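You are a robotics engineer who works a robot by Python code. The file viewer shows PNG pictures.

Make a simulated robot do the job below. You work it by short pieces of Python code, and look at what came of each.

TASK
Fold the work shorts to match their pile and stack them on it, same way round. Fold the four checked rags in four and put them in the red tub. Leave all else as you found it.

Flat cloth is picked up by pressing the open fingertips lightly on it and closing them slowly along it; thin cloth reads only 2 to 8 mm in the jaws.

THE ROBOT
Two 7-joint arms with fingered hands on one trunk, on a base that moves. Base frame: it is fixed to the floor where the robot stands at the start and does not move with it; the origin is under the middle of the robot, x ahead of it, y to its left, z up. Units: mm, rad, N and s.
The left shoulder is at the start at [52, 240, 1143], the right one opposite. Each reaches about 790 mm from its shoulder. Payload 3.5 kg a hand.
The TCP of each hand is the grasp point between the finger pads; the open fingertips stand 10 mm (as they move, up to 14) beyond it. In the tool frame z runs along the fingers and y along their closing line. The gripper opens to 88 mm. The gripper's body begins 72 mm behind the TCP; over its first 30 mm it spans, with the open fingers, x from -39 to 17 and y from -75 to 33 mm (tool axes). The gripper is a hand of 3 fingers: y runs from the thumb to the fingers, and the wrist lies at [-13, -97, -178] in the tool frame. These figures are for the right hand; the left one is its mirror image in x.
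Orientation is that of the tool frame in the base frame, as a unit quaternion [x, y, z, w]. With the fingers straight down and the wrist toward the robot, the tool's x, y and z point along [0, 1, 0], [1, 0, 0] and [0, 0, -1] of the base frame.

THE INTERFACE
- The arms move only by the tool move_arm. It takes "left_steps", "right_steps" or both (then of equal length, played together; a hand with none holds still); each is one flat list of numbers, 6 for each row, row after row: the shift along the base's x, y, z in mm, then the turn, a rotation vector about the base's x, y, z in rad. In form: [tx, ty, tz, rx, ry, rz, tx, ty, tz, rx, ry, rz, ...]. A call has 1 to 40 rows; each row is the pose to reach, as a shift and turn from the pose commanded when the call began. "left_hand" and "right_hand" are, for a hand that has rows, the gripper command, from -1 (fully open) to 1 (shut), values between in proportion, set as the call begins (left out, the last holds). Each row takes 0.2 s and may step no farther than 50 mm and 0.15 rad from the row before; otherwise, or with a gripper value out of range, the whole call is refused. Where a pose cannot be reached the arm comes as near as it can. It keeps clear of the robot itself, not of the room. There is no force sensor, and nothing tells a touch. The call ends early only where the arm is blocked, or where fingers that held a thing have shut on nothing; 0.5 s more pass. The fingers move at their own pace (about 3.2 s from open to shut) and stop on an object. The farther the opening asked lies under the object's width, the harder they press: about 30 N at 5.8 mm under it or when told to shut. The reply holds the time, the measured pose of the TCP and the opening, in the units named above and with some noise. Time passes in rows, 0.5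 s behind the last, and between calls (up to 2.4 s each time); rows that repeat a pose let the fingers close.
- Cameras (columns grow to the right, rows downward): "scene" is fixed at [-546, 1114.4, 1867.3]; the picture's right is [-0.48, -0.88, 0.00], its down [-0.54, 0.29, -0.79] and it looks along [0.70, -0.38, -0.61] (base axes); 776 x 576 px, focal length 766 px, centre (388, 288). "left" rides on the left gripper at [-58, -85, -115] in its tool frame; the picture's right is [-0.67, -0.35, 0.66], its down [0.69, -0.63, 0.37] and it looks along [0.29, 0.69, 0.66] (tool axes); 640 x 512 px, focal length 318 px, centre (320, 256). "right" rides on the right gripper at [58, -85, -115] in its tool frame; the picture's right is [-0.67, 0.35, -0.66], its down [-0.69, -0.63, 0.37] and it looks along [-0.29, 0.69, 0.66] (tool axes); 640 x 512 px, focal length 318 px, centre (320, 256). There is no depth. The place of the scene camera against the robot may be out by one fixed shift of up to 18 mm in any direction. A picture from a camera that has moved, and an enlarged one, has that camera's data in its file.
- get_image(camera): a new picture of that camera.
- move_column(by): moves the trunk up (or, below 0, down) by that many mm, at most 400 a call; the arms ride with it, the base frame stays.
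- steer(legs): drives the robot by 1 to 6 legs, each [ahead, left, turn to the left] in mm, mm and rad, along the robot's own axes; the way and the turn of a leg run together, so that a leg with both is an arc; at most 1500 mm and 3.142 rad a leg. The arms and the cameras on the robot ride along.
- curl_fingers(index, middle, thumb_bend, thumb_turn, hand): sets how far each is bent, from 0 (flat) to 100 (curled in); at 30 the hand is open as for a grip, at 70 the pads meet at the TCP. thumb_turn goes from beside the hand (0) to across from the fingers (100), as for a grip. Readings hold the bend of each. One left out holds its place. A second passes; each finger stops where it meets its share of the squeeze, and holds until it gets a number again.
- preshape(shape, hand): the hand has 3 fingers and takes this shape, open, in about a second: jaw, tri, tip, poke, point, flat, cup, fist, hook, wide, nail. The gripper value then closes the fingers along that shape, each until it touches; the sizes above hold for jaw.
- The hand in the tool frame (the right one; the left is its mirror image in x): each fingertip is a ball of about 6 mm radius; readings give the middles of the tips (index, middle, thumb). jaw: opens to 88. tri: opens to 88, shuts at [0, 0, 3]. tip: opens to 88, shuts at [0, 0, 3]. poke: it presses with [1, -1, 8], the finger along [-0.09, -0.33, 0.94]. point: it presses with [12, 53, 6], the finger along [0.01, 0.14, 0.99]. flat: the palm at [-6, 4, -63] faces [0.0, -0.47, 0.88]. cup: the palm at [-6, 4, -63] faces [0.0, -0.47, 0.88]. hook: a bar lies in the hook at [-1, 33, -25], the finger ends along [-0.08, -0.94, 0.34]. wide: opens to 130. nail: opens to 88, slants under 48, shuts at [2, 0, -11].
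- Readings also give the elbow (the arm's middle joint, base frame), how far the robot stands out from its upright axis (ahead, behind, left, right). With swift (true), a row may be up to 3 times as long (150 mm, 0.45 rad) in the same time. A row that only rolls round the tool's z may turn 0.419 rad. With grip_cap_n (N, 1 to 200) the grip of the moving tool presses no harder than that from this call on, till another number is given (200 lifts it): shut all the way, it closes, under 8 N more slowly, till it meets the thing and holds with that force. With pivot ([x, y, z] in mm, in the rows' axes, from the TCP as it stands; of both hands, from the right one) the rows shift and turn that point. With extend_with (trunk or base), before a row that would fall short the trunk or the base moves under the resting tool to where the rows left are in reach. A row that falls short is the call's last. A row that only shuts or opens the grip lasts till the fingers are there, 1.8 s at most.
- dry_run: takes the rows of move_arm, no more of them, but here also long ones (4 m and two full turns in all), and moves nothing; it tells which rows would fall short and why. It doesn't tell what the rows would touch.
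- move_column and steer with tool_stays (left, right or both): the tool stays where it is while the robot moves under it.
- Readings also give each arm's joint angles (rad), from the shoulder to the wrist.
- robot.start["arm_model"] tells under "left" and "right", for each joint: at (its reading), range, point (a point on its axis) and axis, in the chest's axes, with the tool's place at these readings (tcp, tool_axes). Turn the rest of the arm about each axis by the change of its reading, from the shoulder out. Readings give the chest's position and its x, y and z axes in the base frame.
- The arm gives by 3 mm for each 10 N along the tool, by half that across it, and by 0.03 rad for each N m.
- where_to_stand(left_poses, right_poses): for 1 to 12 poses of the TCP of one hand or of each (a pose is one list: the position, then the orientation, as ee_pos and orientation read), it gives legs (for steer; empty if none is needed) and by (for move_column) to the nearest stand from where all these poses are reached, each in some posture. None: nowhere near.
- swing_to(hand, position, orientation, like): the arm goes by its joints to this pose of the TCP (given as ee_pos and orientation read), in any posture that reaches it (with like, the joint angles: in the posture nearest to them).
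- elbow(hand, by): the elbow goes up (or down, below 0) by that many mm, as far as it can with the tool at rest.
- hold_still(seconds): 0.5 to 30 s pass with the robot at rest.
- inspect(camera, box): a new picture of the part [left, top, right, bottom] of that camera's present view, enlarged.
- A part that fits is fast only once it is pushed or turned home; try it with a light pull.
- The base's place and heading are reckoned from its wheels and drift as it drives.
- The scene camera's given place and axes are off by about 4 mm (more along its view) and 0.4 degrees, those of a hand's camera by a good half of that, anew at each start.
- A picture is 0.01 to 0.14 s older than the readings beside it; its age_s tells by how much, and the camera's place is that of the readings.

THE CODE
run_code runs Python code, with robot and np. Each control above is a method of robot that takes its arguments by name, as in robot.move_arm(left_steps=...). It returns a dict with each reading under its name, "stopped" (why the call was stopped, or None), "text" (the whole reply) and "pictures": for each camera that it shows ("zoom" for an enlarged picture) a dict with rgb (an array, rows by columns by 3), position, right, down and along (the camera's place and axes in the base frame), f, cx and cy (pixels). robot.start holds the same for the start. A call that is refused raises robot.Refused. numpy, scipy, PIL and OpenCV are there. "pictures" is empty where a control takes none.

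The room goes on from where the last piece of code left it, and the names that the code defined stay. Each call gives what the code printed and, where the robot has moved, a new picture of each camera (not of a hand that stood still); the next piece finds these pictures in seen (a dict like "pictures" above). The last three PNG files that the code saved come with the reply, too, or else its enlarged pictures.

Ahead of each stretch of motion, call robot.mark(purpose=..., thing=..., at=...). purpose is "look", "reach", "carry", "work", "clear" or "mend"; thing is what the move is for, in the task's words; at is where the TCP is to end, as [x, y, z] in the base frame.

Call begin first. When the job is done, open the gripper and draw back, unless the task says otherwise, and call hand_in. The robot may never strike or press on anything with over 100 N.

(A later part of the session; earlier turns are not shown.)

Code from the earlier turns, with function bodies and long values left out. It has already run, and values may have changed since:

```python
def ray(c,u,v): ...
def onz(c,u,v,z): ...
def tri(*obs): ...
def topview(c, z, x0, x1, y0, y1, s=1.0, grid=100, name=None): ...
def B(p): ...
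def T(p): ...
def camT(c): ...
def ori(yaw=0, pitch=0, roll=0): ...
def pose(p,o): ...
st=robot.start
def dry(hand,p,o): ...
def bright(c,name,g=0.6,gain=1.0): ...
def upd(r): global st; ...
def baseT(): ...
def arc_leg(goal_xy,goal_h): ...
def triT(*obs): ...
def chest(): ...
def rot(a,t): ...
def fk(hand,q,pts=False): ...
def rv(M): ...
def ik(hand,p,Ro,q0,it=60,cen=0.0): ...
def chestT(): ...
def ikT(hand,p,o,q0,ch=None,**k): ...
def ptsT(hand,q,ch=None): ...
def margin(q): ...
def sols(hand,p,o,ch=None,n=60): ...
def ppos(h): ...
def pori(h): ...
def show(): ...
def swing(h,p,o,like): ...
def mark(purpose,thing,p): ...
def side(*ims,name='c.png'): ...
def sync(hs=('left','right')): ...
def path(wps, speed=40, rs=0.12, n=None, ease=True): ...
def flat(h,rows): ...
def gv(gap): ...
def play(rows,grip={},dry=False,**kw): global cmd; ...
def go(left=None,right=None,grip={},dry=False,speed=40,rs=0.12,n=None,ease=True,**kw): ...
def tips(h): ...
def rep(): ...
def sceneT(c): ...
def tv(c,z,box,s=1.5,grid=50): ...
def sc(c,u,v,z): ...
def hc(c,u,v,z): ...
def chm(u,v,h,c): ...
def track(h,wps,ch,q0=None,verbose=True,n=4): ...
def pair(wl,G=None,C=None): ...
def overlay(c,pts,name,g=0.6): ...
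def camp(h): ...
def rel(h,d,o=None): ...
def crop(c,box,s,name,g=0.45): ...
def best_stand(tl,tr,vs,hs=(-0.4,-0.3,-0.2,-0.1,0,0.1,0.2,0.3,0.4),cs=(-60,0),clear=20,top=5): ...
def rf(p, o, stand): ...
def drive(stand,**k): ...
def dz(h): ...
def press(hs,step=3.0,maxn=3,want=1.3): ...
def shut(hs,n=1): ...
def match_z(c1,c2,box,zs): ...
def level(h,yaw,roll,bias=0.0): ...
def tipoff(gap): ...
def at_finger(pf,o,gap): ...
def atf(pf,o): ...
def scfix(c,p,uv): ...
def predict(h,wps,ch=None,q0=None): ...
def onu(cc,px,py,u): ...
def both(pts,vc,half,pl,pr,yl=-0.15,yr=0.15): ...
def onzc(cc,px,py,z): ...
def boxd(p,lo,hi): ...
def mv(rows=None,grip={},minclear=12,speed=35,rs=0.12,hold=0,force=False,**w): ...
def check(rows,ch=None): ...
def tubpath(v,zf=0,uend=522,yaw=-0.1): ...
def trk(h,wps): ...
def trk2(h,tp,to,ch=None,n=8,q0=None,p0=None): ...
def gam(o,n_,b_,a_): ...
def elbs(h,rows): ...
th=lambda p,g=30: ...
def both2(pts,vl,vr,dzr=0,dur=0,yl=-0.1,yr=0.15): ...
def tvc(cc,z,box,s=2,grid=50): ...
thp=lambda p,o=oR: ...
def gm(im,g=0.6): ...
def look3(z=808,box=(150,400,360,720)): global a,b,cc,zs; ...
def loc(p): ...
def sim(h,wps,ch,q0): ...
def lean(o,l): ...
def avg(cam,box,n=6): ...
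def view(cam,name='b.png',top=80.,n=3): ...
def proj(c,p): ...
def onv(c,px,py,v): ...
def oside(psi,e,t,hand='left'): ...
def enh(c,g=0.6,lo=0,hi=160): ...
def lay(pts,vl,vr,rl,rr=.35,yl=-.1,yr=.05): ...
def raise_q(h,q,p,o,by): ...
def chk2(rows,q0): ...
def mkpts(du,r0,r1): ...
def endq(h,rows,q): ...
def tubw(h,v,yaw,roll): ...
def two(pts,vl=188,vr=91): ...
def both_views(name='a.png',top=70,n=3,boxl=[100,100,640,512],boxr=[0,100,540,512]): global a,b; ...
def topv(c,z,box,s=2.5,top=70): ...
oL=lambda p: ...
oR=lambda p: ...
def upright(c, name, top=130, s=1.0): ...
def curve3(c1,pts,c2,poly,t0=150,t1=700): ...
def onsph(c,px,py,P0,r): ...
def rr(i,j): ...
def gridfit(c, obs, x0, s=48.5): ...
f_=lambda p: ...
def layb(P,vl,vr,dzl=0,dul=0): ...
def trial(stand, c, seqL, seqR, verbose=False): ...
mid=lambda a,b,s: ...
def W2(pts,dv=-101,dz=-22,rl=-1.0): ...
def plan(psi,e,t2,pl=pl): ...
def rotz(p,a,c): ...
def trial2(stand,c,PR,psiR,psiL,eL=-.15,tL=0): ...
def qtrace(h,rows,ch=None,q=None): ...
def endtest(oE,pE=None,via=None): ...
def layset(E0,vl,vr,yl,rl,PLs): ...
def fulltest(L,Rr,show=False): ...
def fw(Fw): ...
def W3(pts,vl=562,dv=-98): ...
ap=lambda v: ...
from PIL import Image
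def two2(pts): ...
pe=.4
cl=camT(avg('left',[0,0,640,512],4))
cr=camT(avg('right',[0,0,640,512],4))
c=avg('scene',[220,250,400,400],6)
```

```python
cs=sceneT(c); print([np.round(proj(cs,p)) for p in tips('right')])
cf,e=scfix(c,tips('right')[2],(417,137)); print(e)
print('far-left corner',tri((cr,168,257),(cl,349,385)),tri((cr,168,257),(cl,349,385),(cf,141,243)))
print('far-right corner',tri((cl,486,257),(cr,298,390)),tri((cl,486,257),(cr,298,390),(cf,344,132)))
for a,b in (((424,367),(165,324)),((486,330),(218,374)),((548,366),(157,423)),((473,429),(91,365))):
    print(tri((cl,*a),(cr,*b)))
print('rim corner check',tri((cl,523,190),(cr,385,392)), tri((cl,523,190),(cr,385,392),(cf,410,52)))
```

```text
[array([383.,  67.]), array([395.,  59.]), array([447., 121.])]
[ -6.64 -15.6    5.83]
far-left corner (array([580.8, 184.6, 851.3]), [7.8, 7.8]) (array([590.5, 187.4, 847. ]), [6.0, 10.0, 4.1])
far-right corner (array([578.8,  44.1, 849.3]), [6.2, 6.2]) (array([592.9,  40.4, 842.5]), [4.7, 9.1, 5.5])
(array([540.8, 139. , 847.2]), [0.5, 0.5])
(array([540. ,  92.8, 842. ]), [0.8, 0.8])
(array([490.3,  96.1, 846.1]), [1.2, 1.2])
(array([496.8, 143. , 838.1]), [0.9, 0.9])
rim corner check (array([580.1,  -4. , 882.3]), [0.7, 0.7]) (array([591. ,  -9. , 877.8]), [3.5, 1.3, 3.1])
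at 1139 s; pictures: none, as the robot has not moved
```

```python
mark('clear','red tub and rags',[300,140,1010])
W=dict(left=[([440,172,945],ori(-.18,.5,-.28)),([360,200,975],ori(-.18,.35,-.28)),([300,235,1010],ori(-.18,.2,-.28))],
       right=[([440,68,945],ori(.18,.5,.28)),([360,58,975],ori(.18,.35,.28)),([300,45,1010],ori(.18,.2,.28))])
rows=path(W,28,.12); print(chk2(rows,{}))
ok=mv(rows,grip={'left':-1,'right':-1})
rep()
cl=camT(avg('left',[0,0,640,512],4)); cr=camT(avg('right',[0,0,640,512],4))
enh(cl,.6,3,130).save('/tmp/l.png'); enh(cr,.6,3,130).save('/tmp/r.png')
c=avg('scene',[220,250,400,400],6); enh(c,.7,3,120).save('/tmp/z.png')
```

```text
([(23, 'left', 'wrist', 'shelf', 0), (23, 'right', 'wrist', 'shelf', 0)], {'left': (np.float64(1084.0), array([  55.,  573., 1184.])), 'right': (np.float64(891.0), array([ 100., -237.,  966.]))}, {'left': (0.48, np.float64(0.0)), 'right': (0.48, np.float64(0.0))})
[(23, 'left', 'wrist', 'shelf', 0), (23, 'right', 'wrist', 'shelf', 0)] every row is in reach
left  {'left': (array([ 2.39,  1.24, -1.71,  2.03,  1.57, -0.97,  1.69]), array([  55.,  573., 1184.])), 'right': (array([ 1.38,  0.94, -0.33,  2.03,  1.7 , -1.94,  1.58]), array([ 100., -237.,  966.]))}
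left cmd z 1010.0 dev [ 0.7 -0.3 -0.9] gap 82.2 [31.0, 30.0, 34.0, 98.0] tips z [1016.7 1012.1  998.6] rot [ 2. -2.  3.]
right cmd z 1010.0 dev [ 1.1 -0.8 -1.8] gap 81.6 [31.0, 30.0, 35.0, 97.0] tips z [1016.3 1011.2  997.5] rot [ 1.  2. -4.]
at 1151 s; pictures: scene, right, left, l.png, r.png, z.png
```

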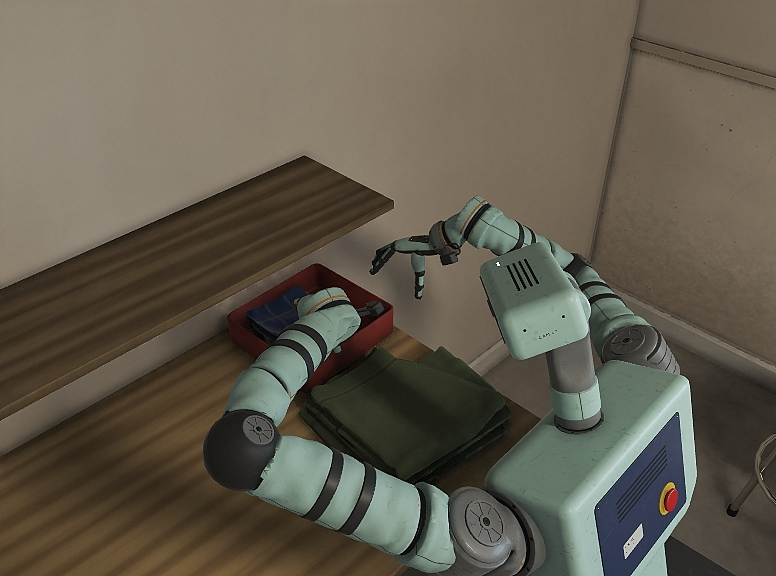

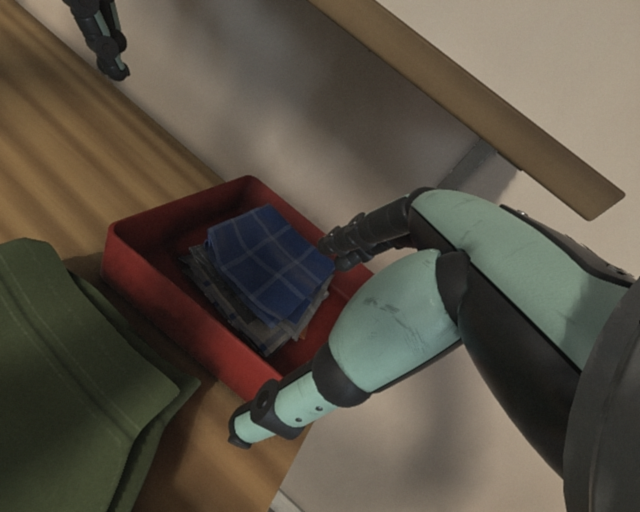

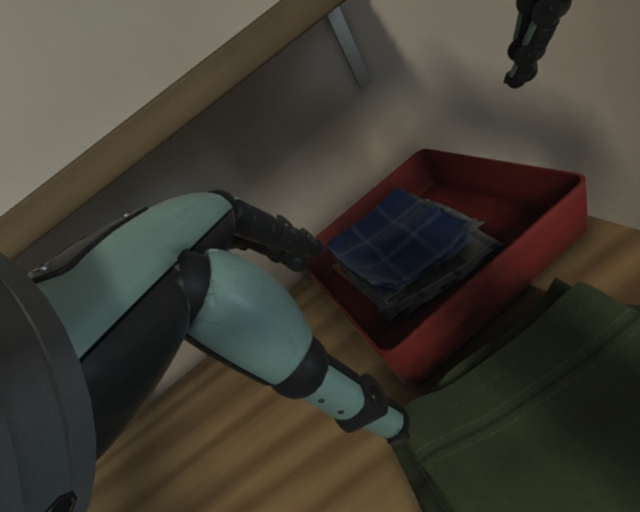

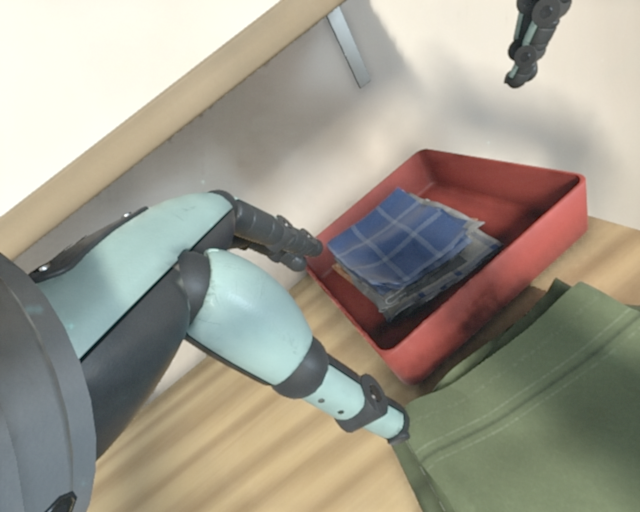

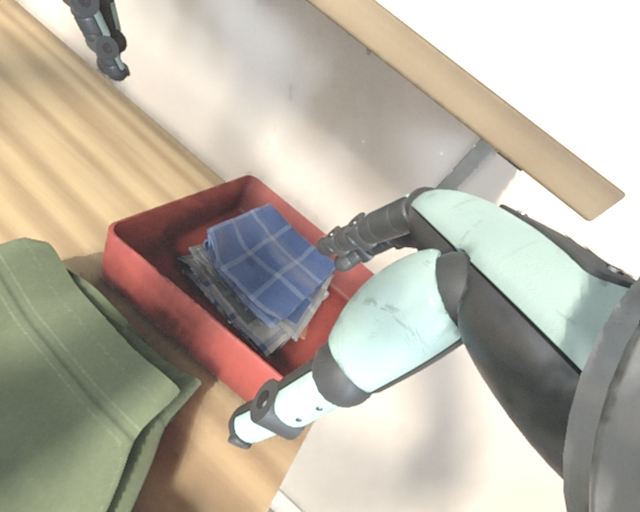

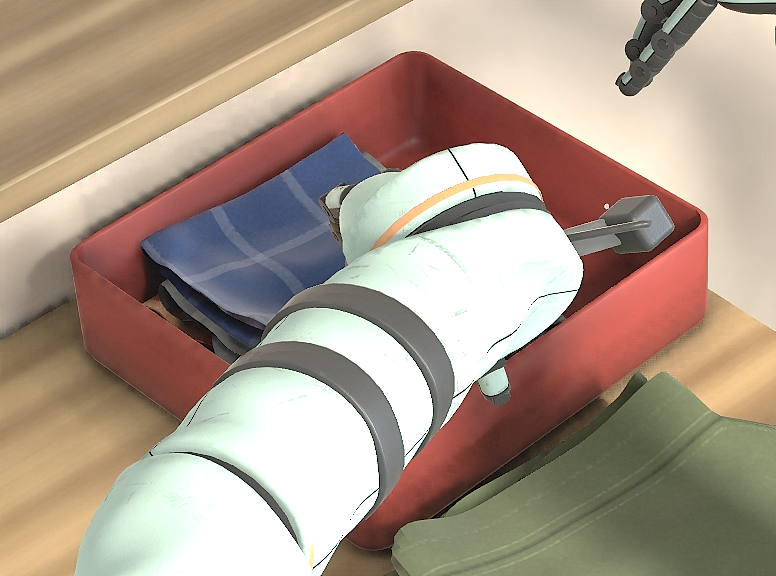

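```python
a=avg('left',[310,160,520,330],8); enh(a,.6,3,100).save('/tmp/l.png')
b=avg('right',[160,190,360,370],8); enh(b,.6,3,110).save('/tmp/r.png')
c=avg('scene',[285,325,535,505],8); enh(c,.7,3,110).save('/tmp/z.png')
```

```text
at 1167 s; pictures: l.png, r.png, z.png
```

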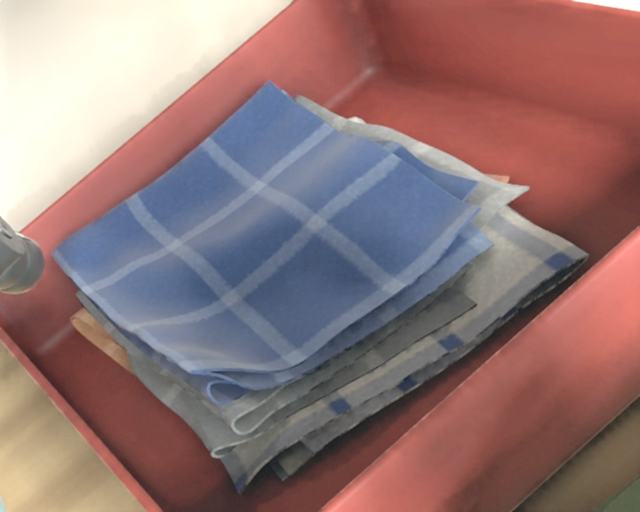

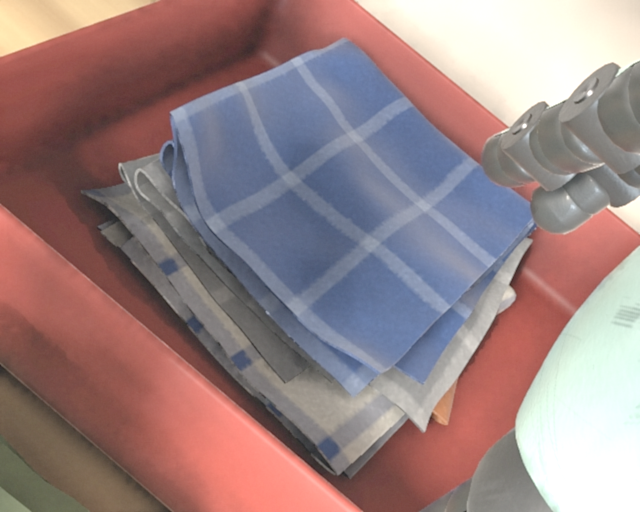

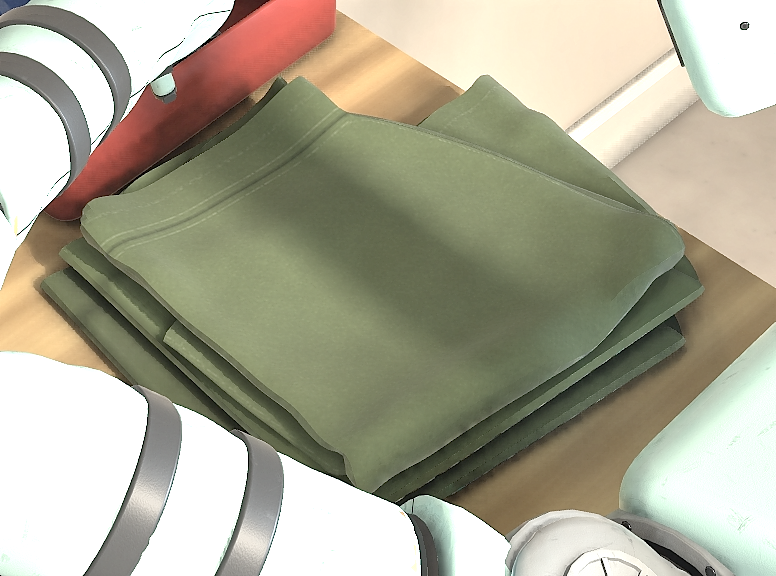

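```python
s0=robot.start['pictures']['scene']['rgb']
s1=robot.get_image(camera='scene')['pictures']['scene']['rgb']
im=np.concatenate([s0,s1],1)
Image.fromarray((255*np.clip(im/170.,0,1)**.75).astype('u1')).save('/tmp/cmp.png')
box=(200,240,540,510)
A=Image.fromarray(s0).crop(box).resize((850,675),Image.LANCZOS);Bb=Image.fromarray(s1).crop(box).resize((850,675),Image.LANCZOS)
im=np.concatenate([np.array(A),np.array(Bb)],1)
Image.fromarray((255*np.clip(im/130.,0,1)**.7).astype('u1')).save('/tmp/cmp2.png')
print(st['left_finger_gap'],st['right_finger_gap'])
```

```text
82.2 81.6
at 1169 s; pictures: cmp.png, cmp2.png
```

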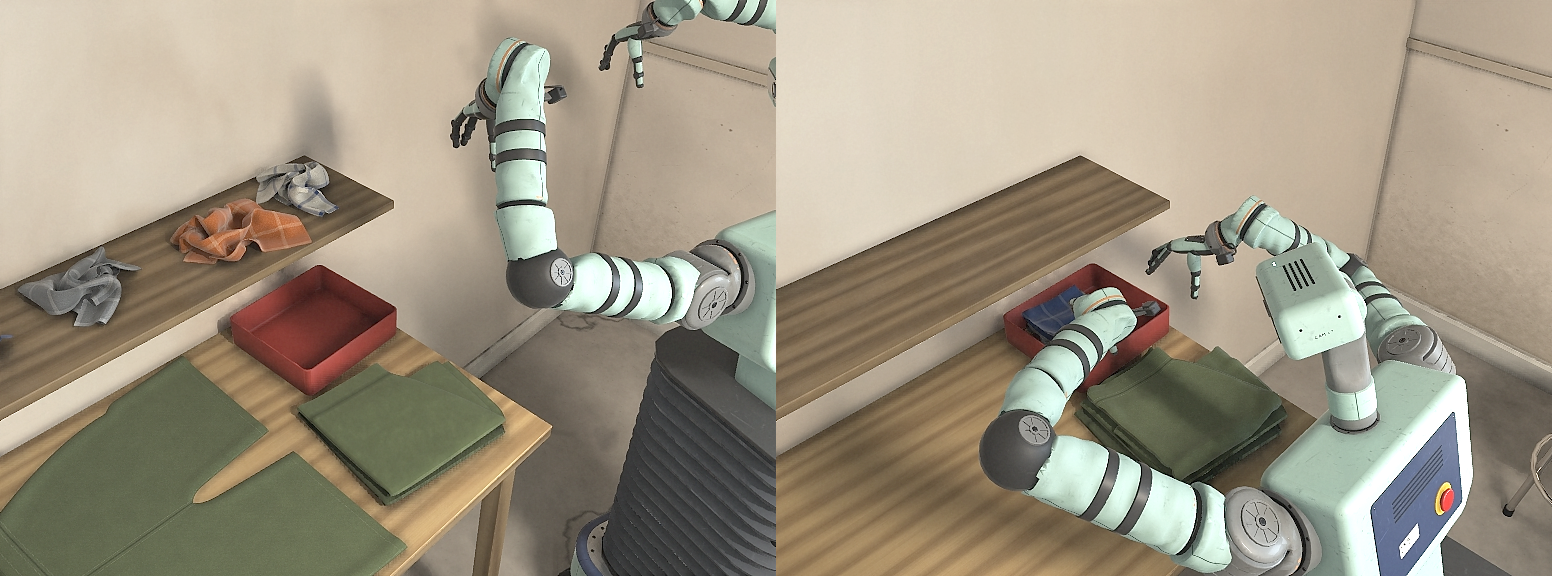

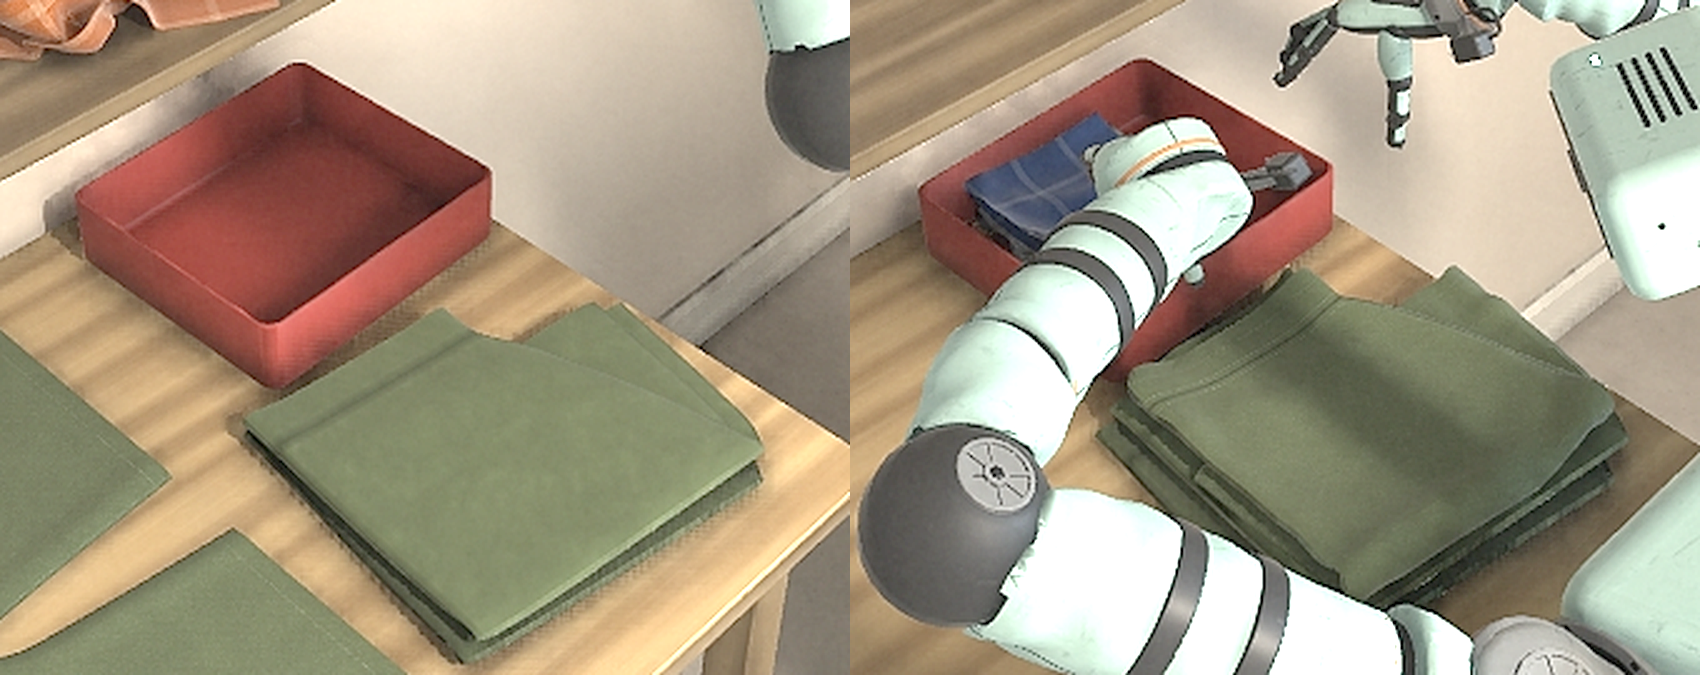

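Request:
hand_in()

```text
Handed in.
```

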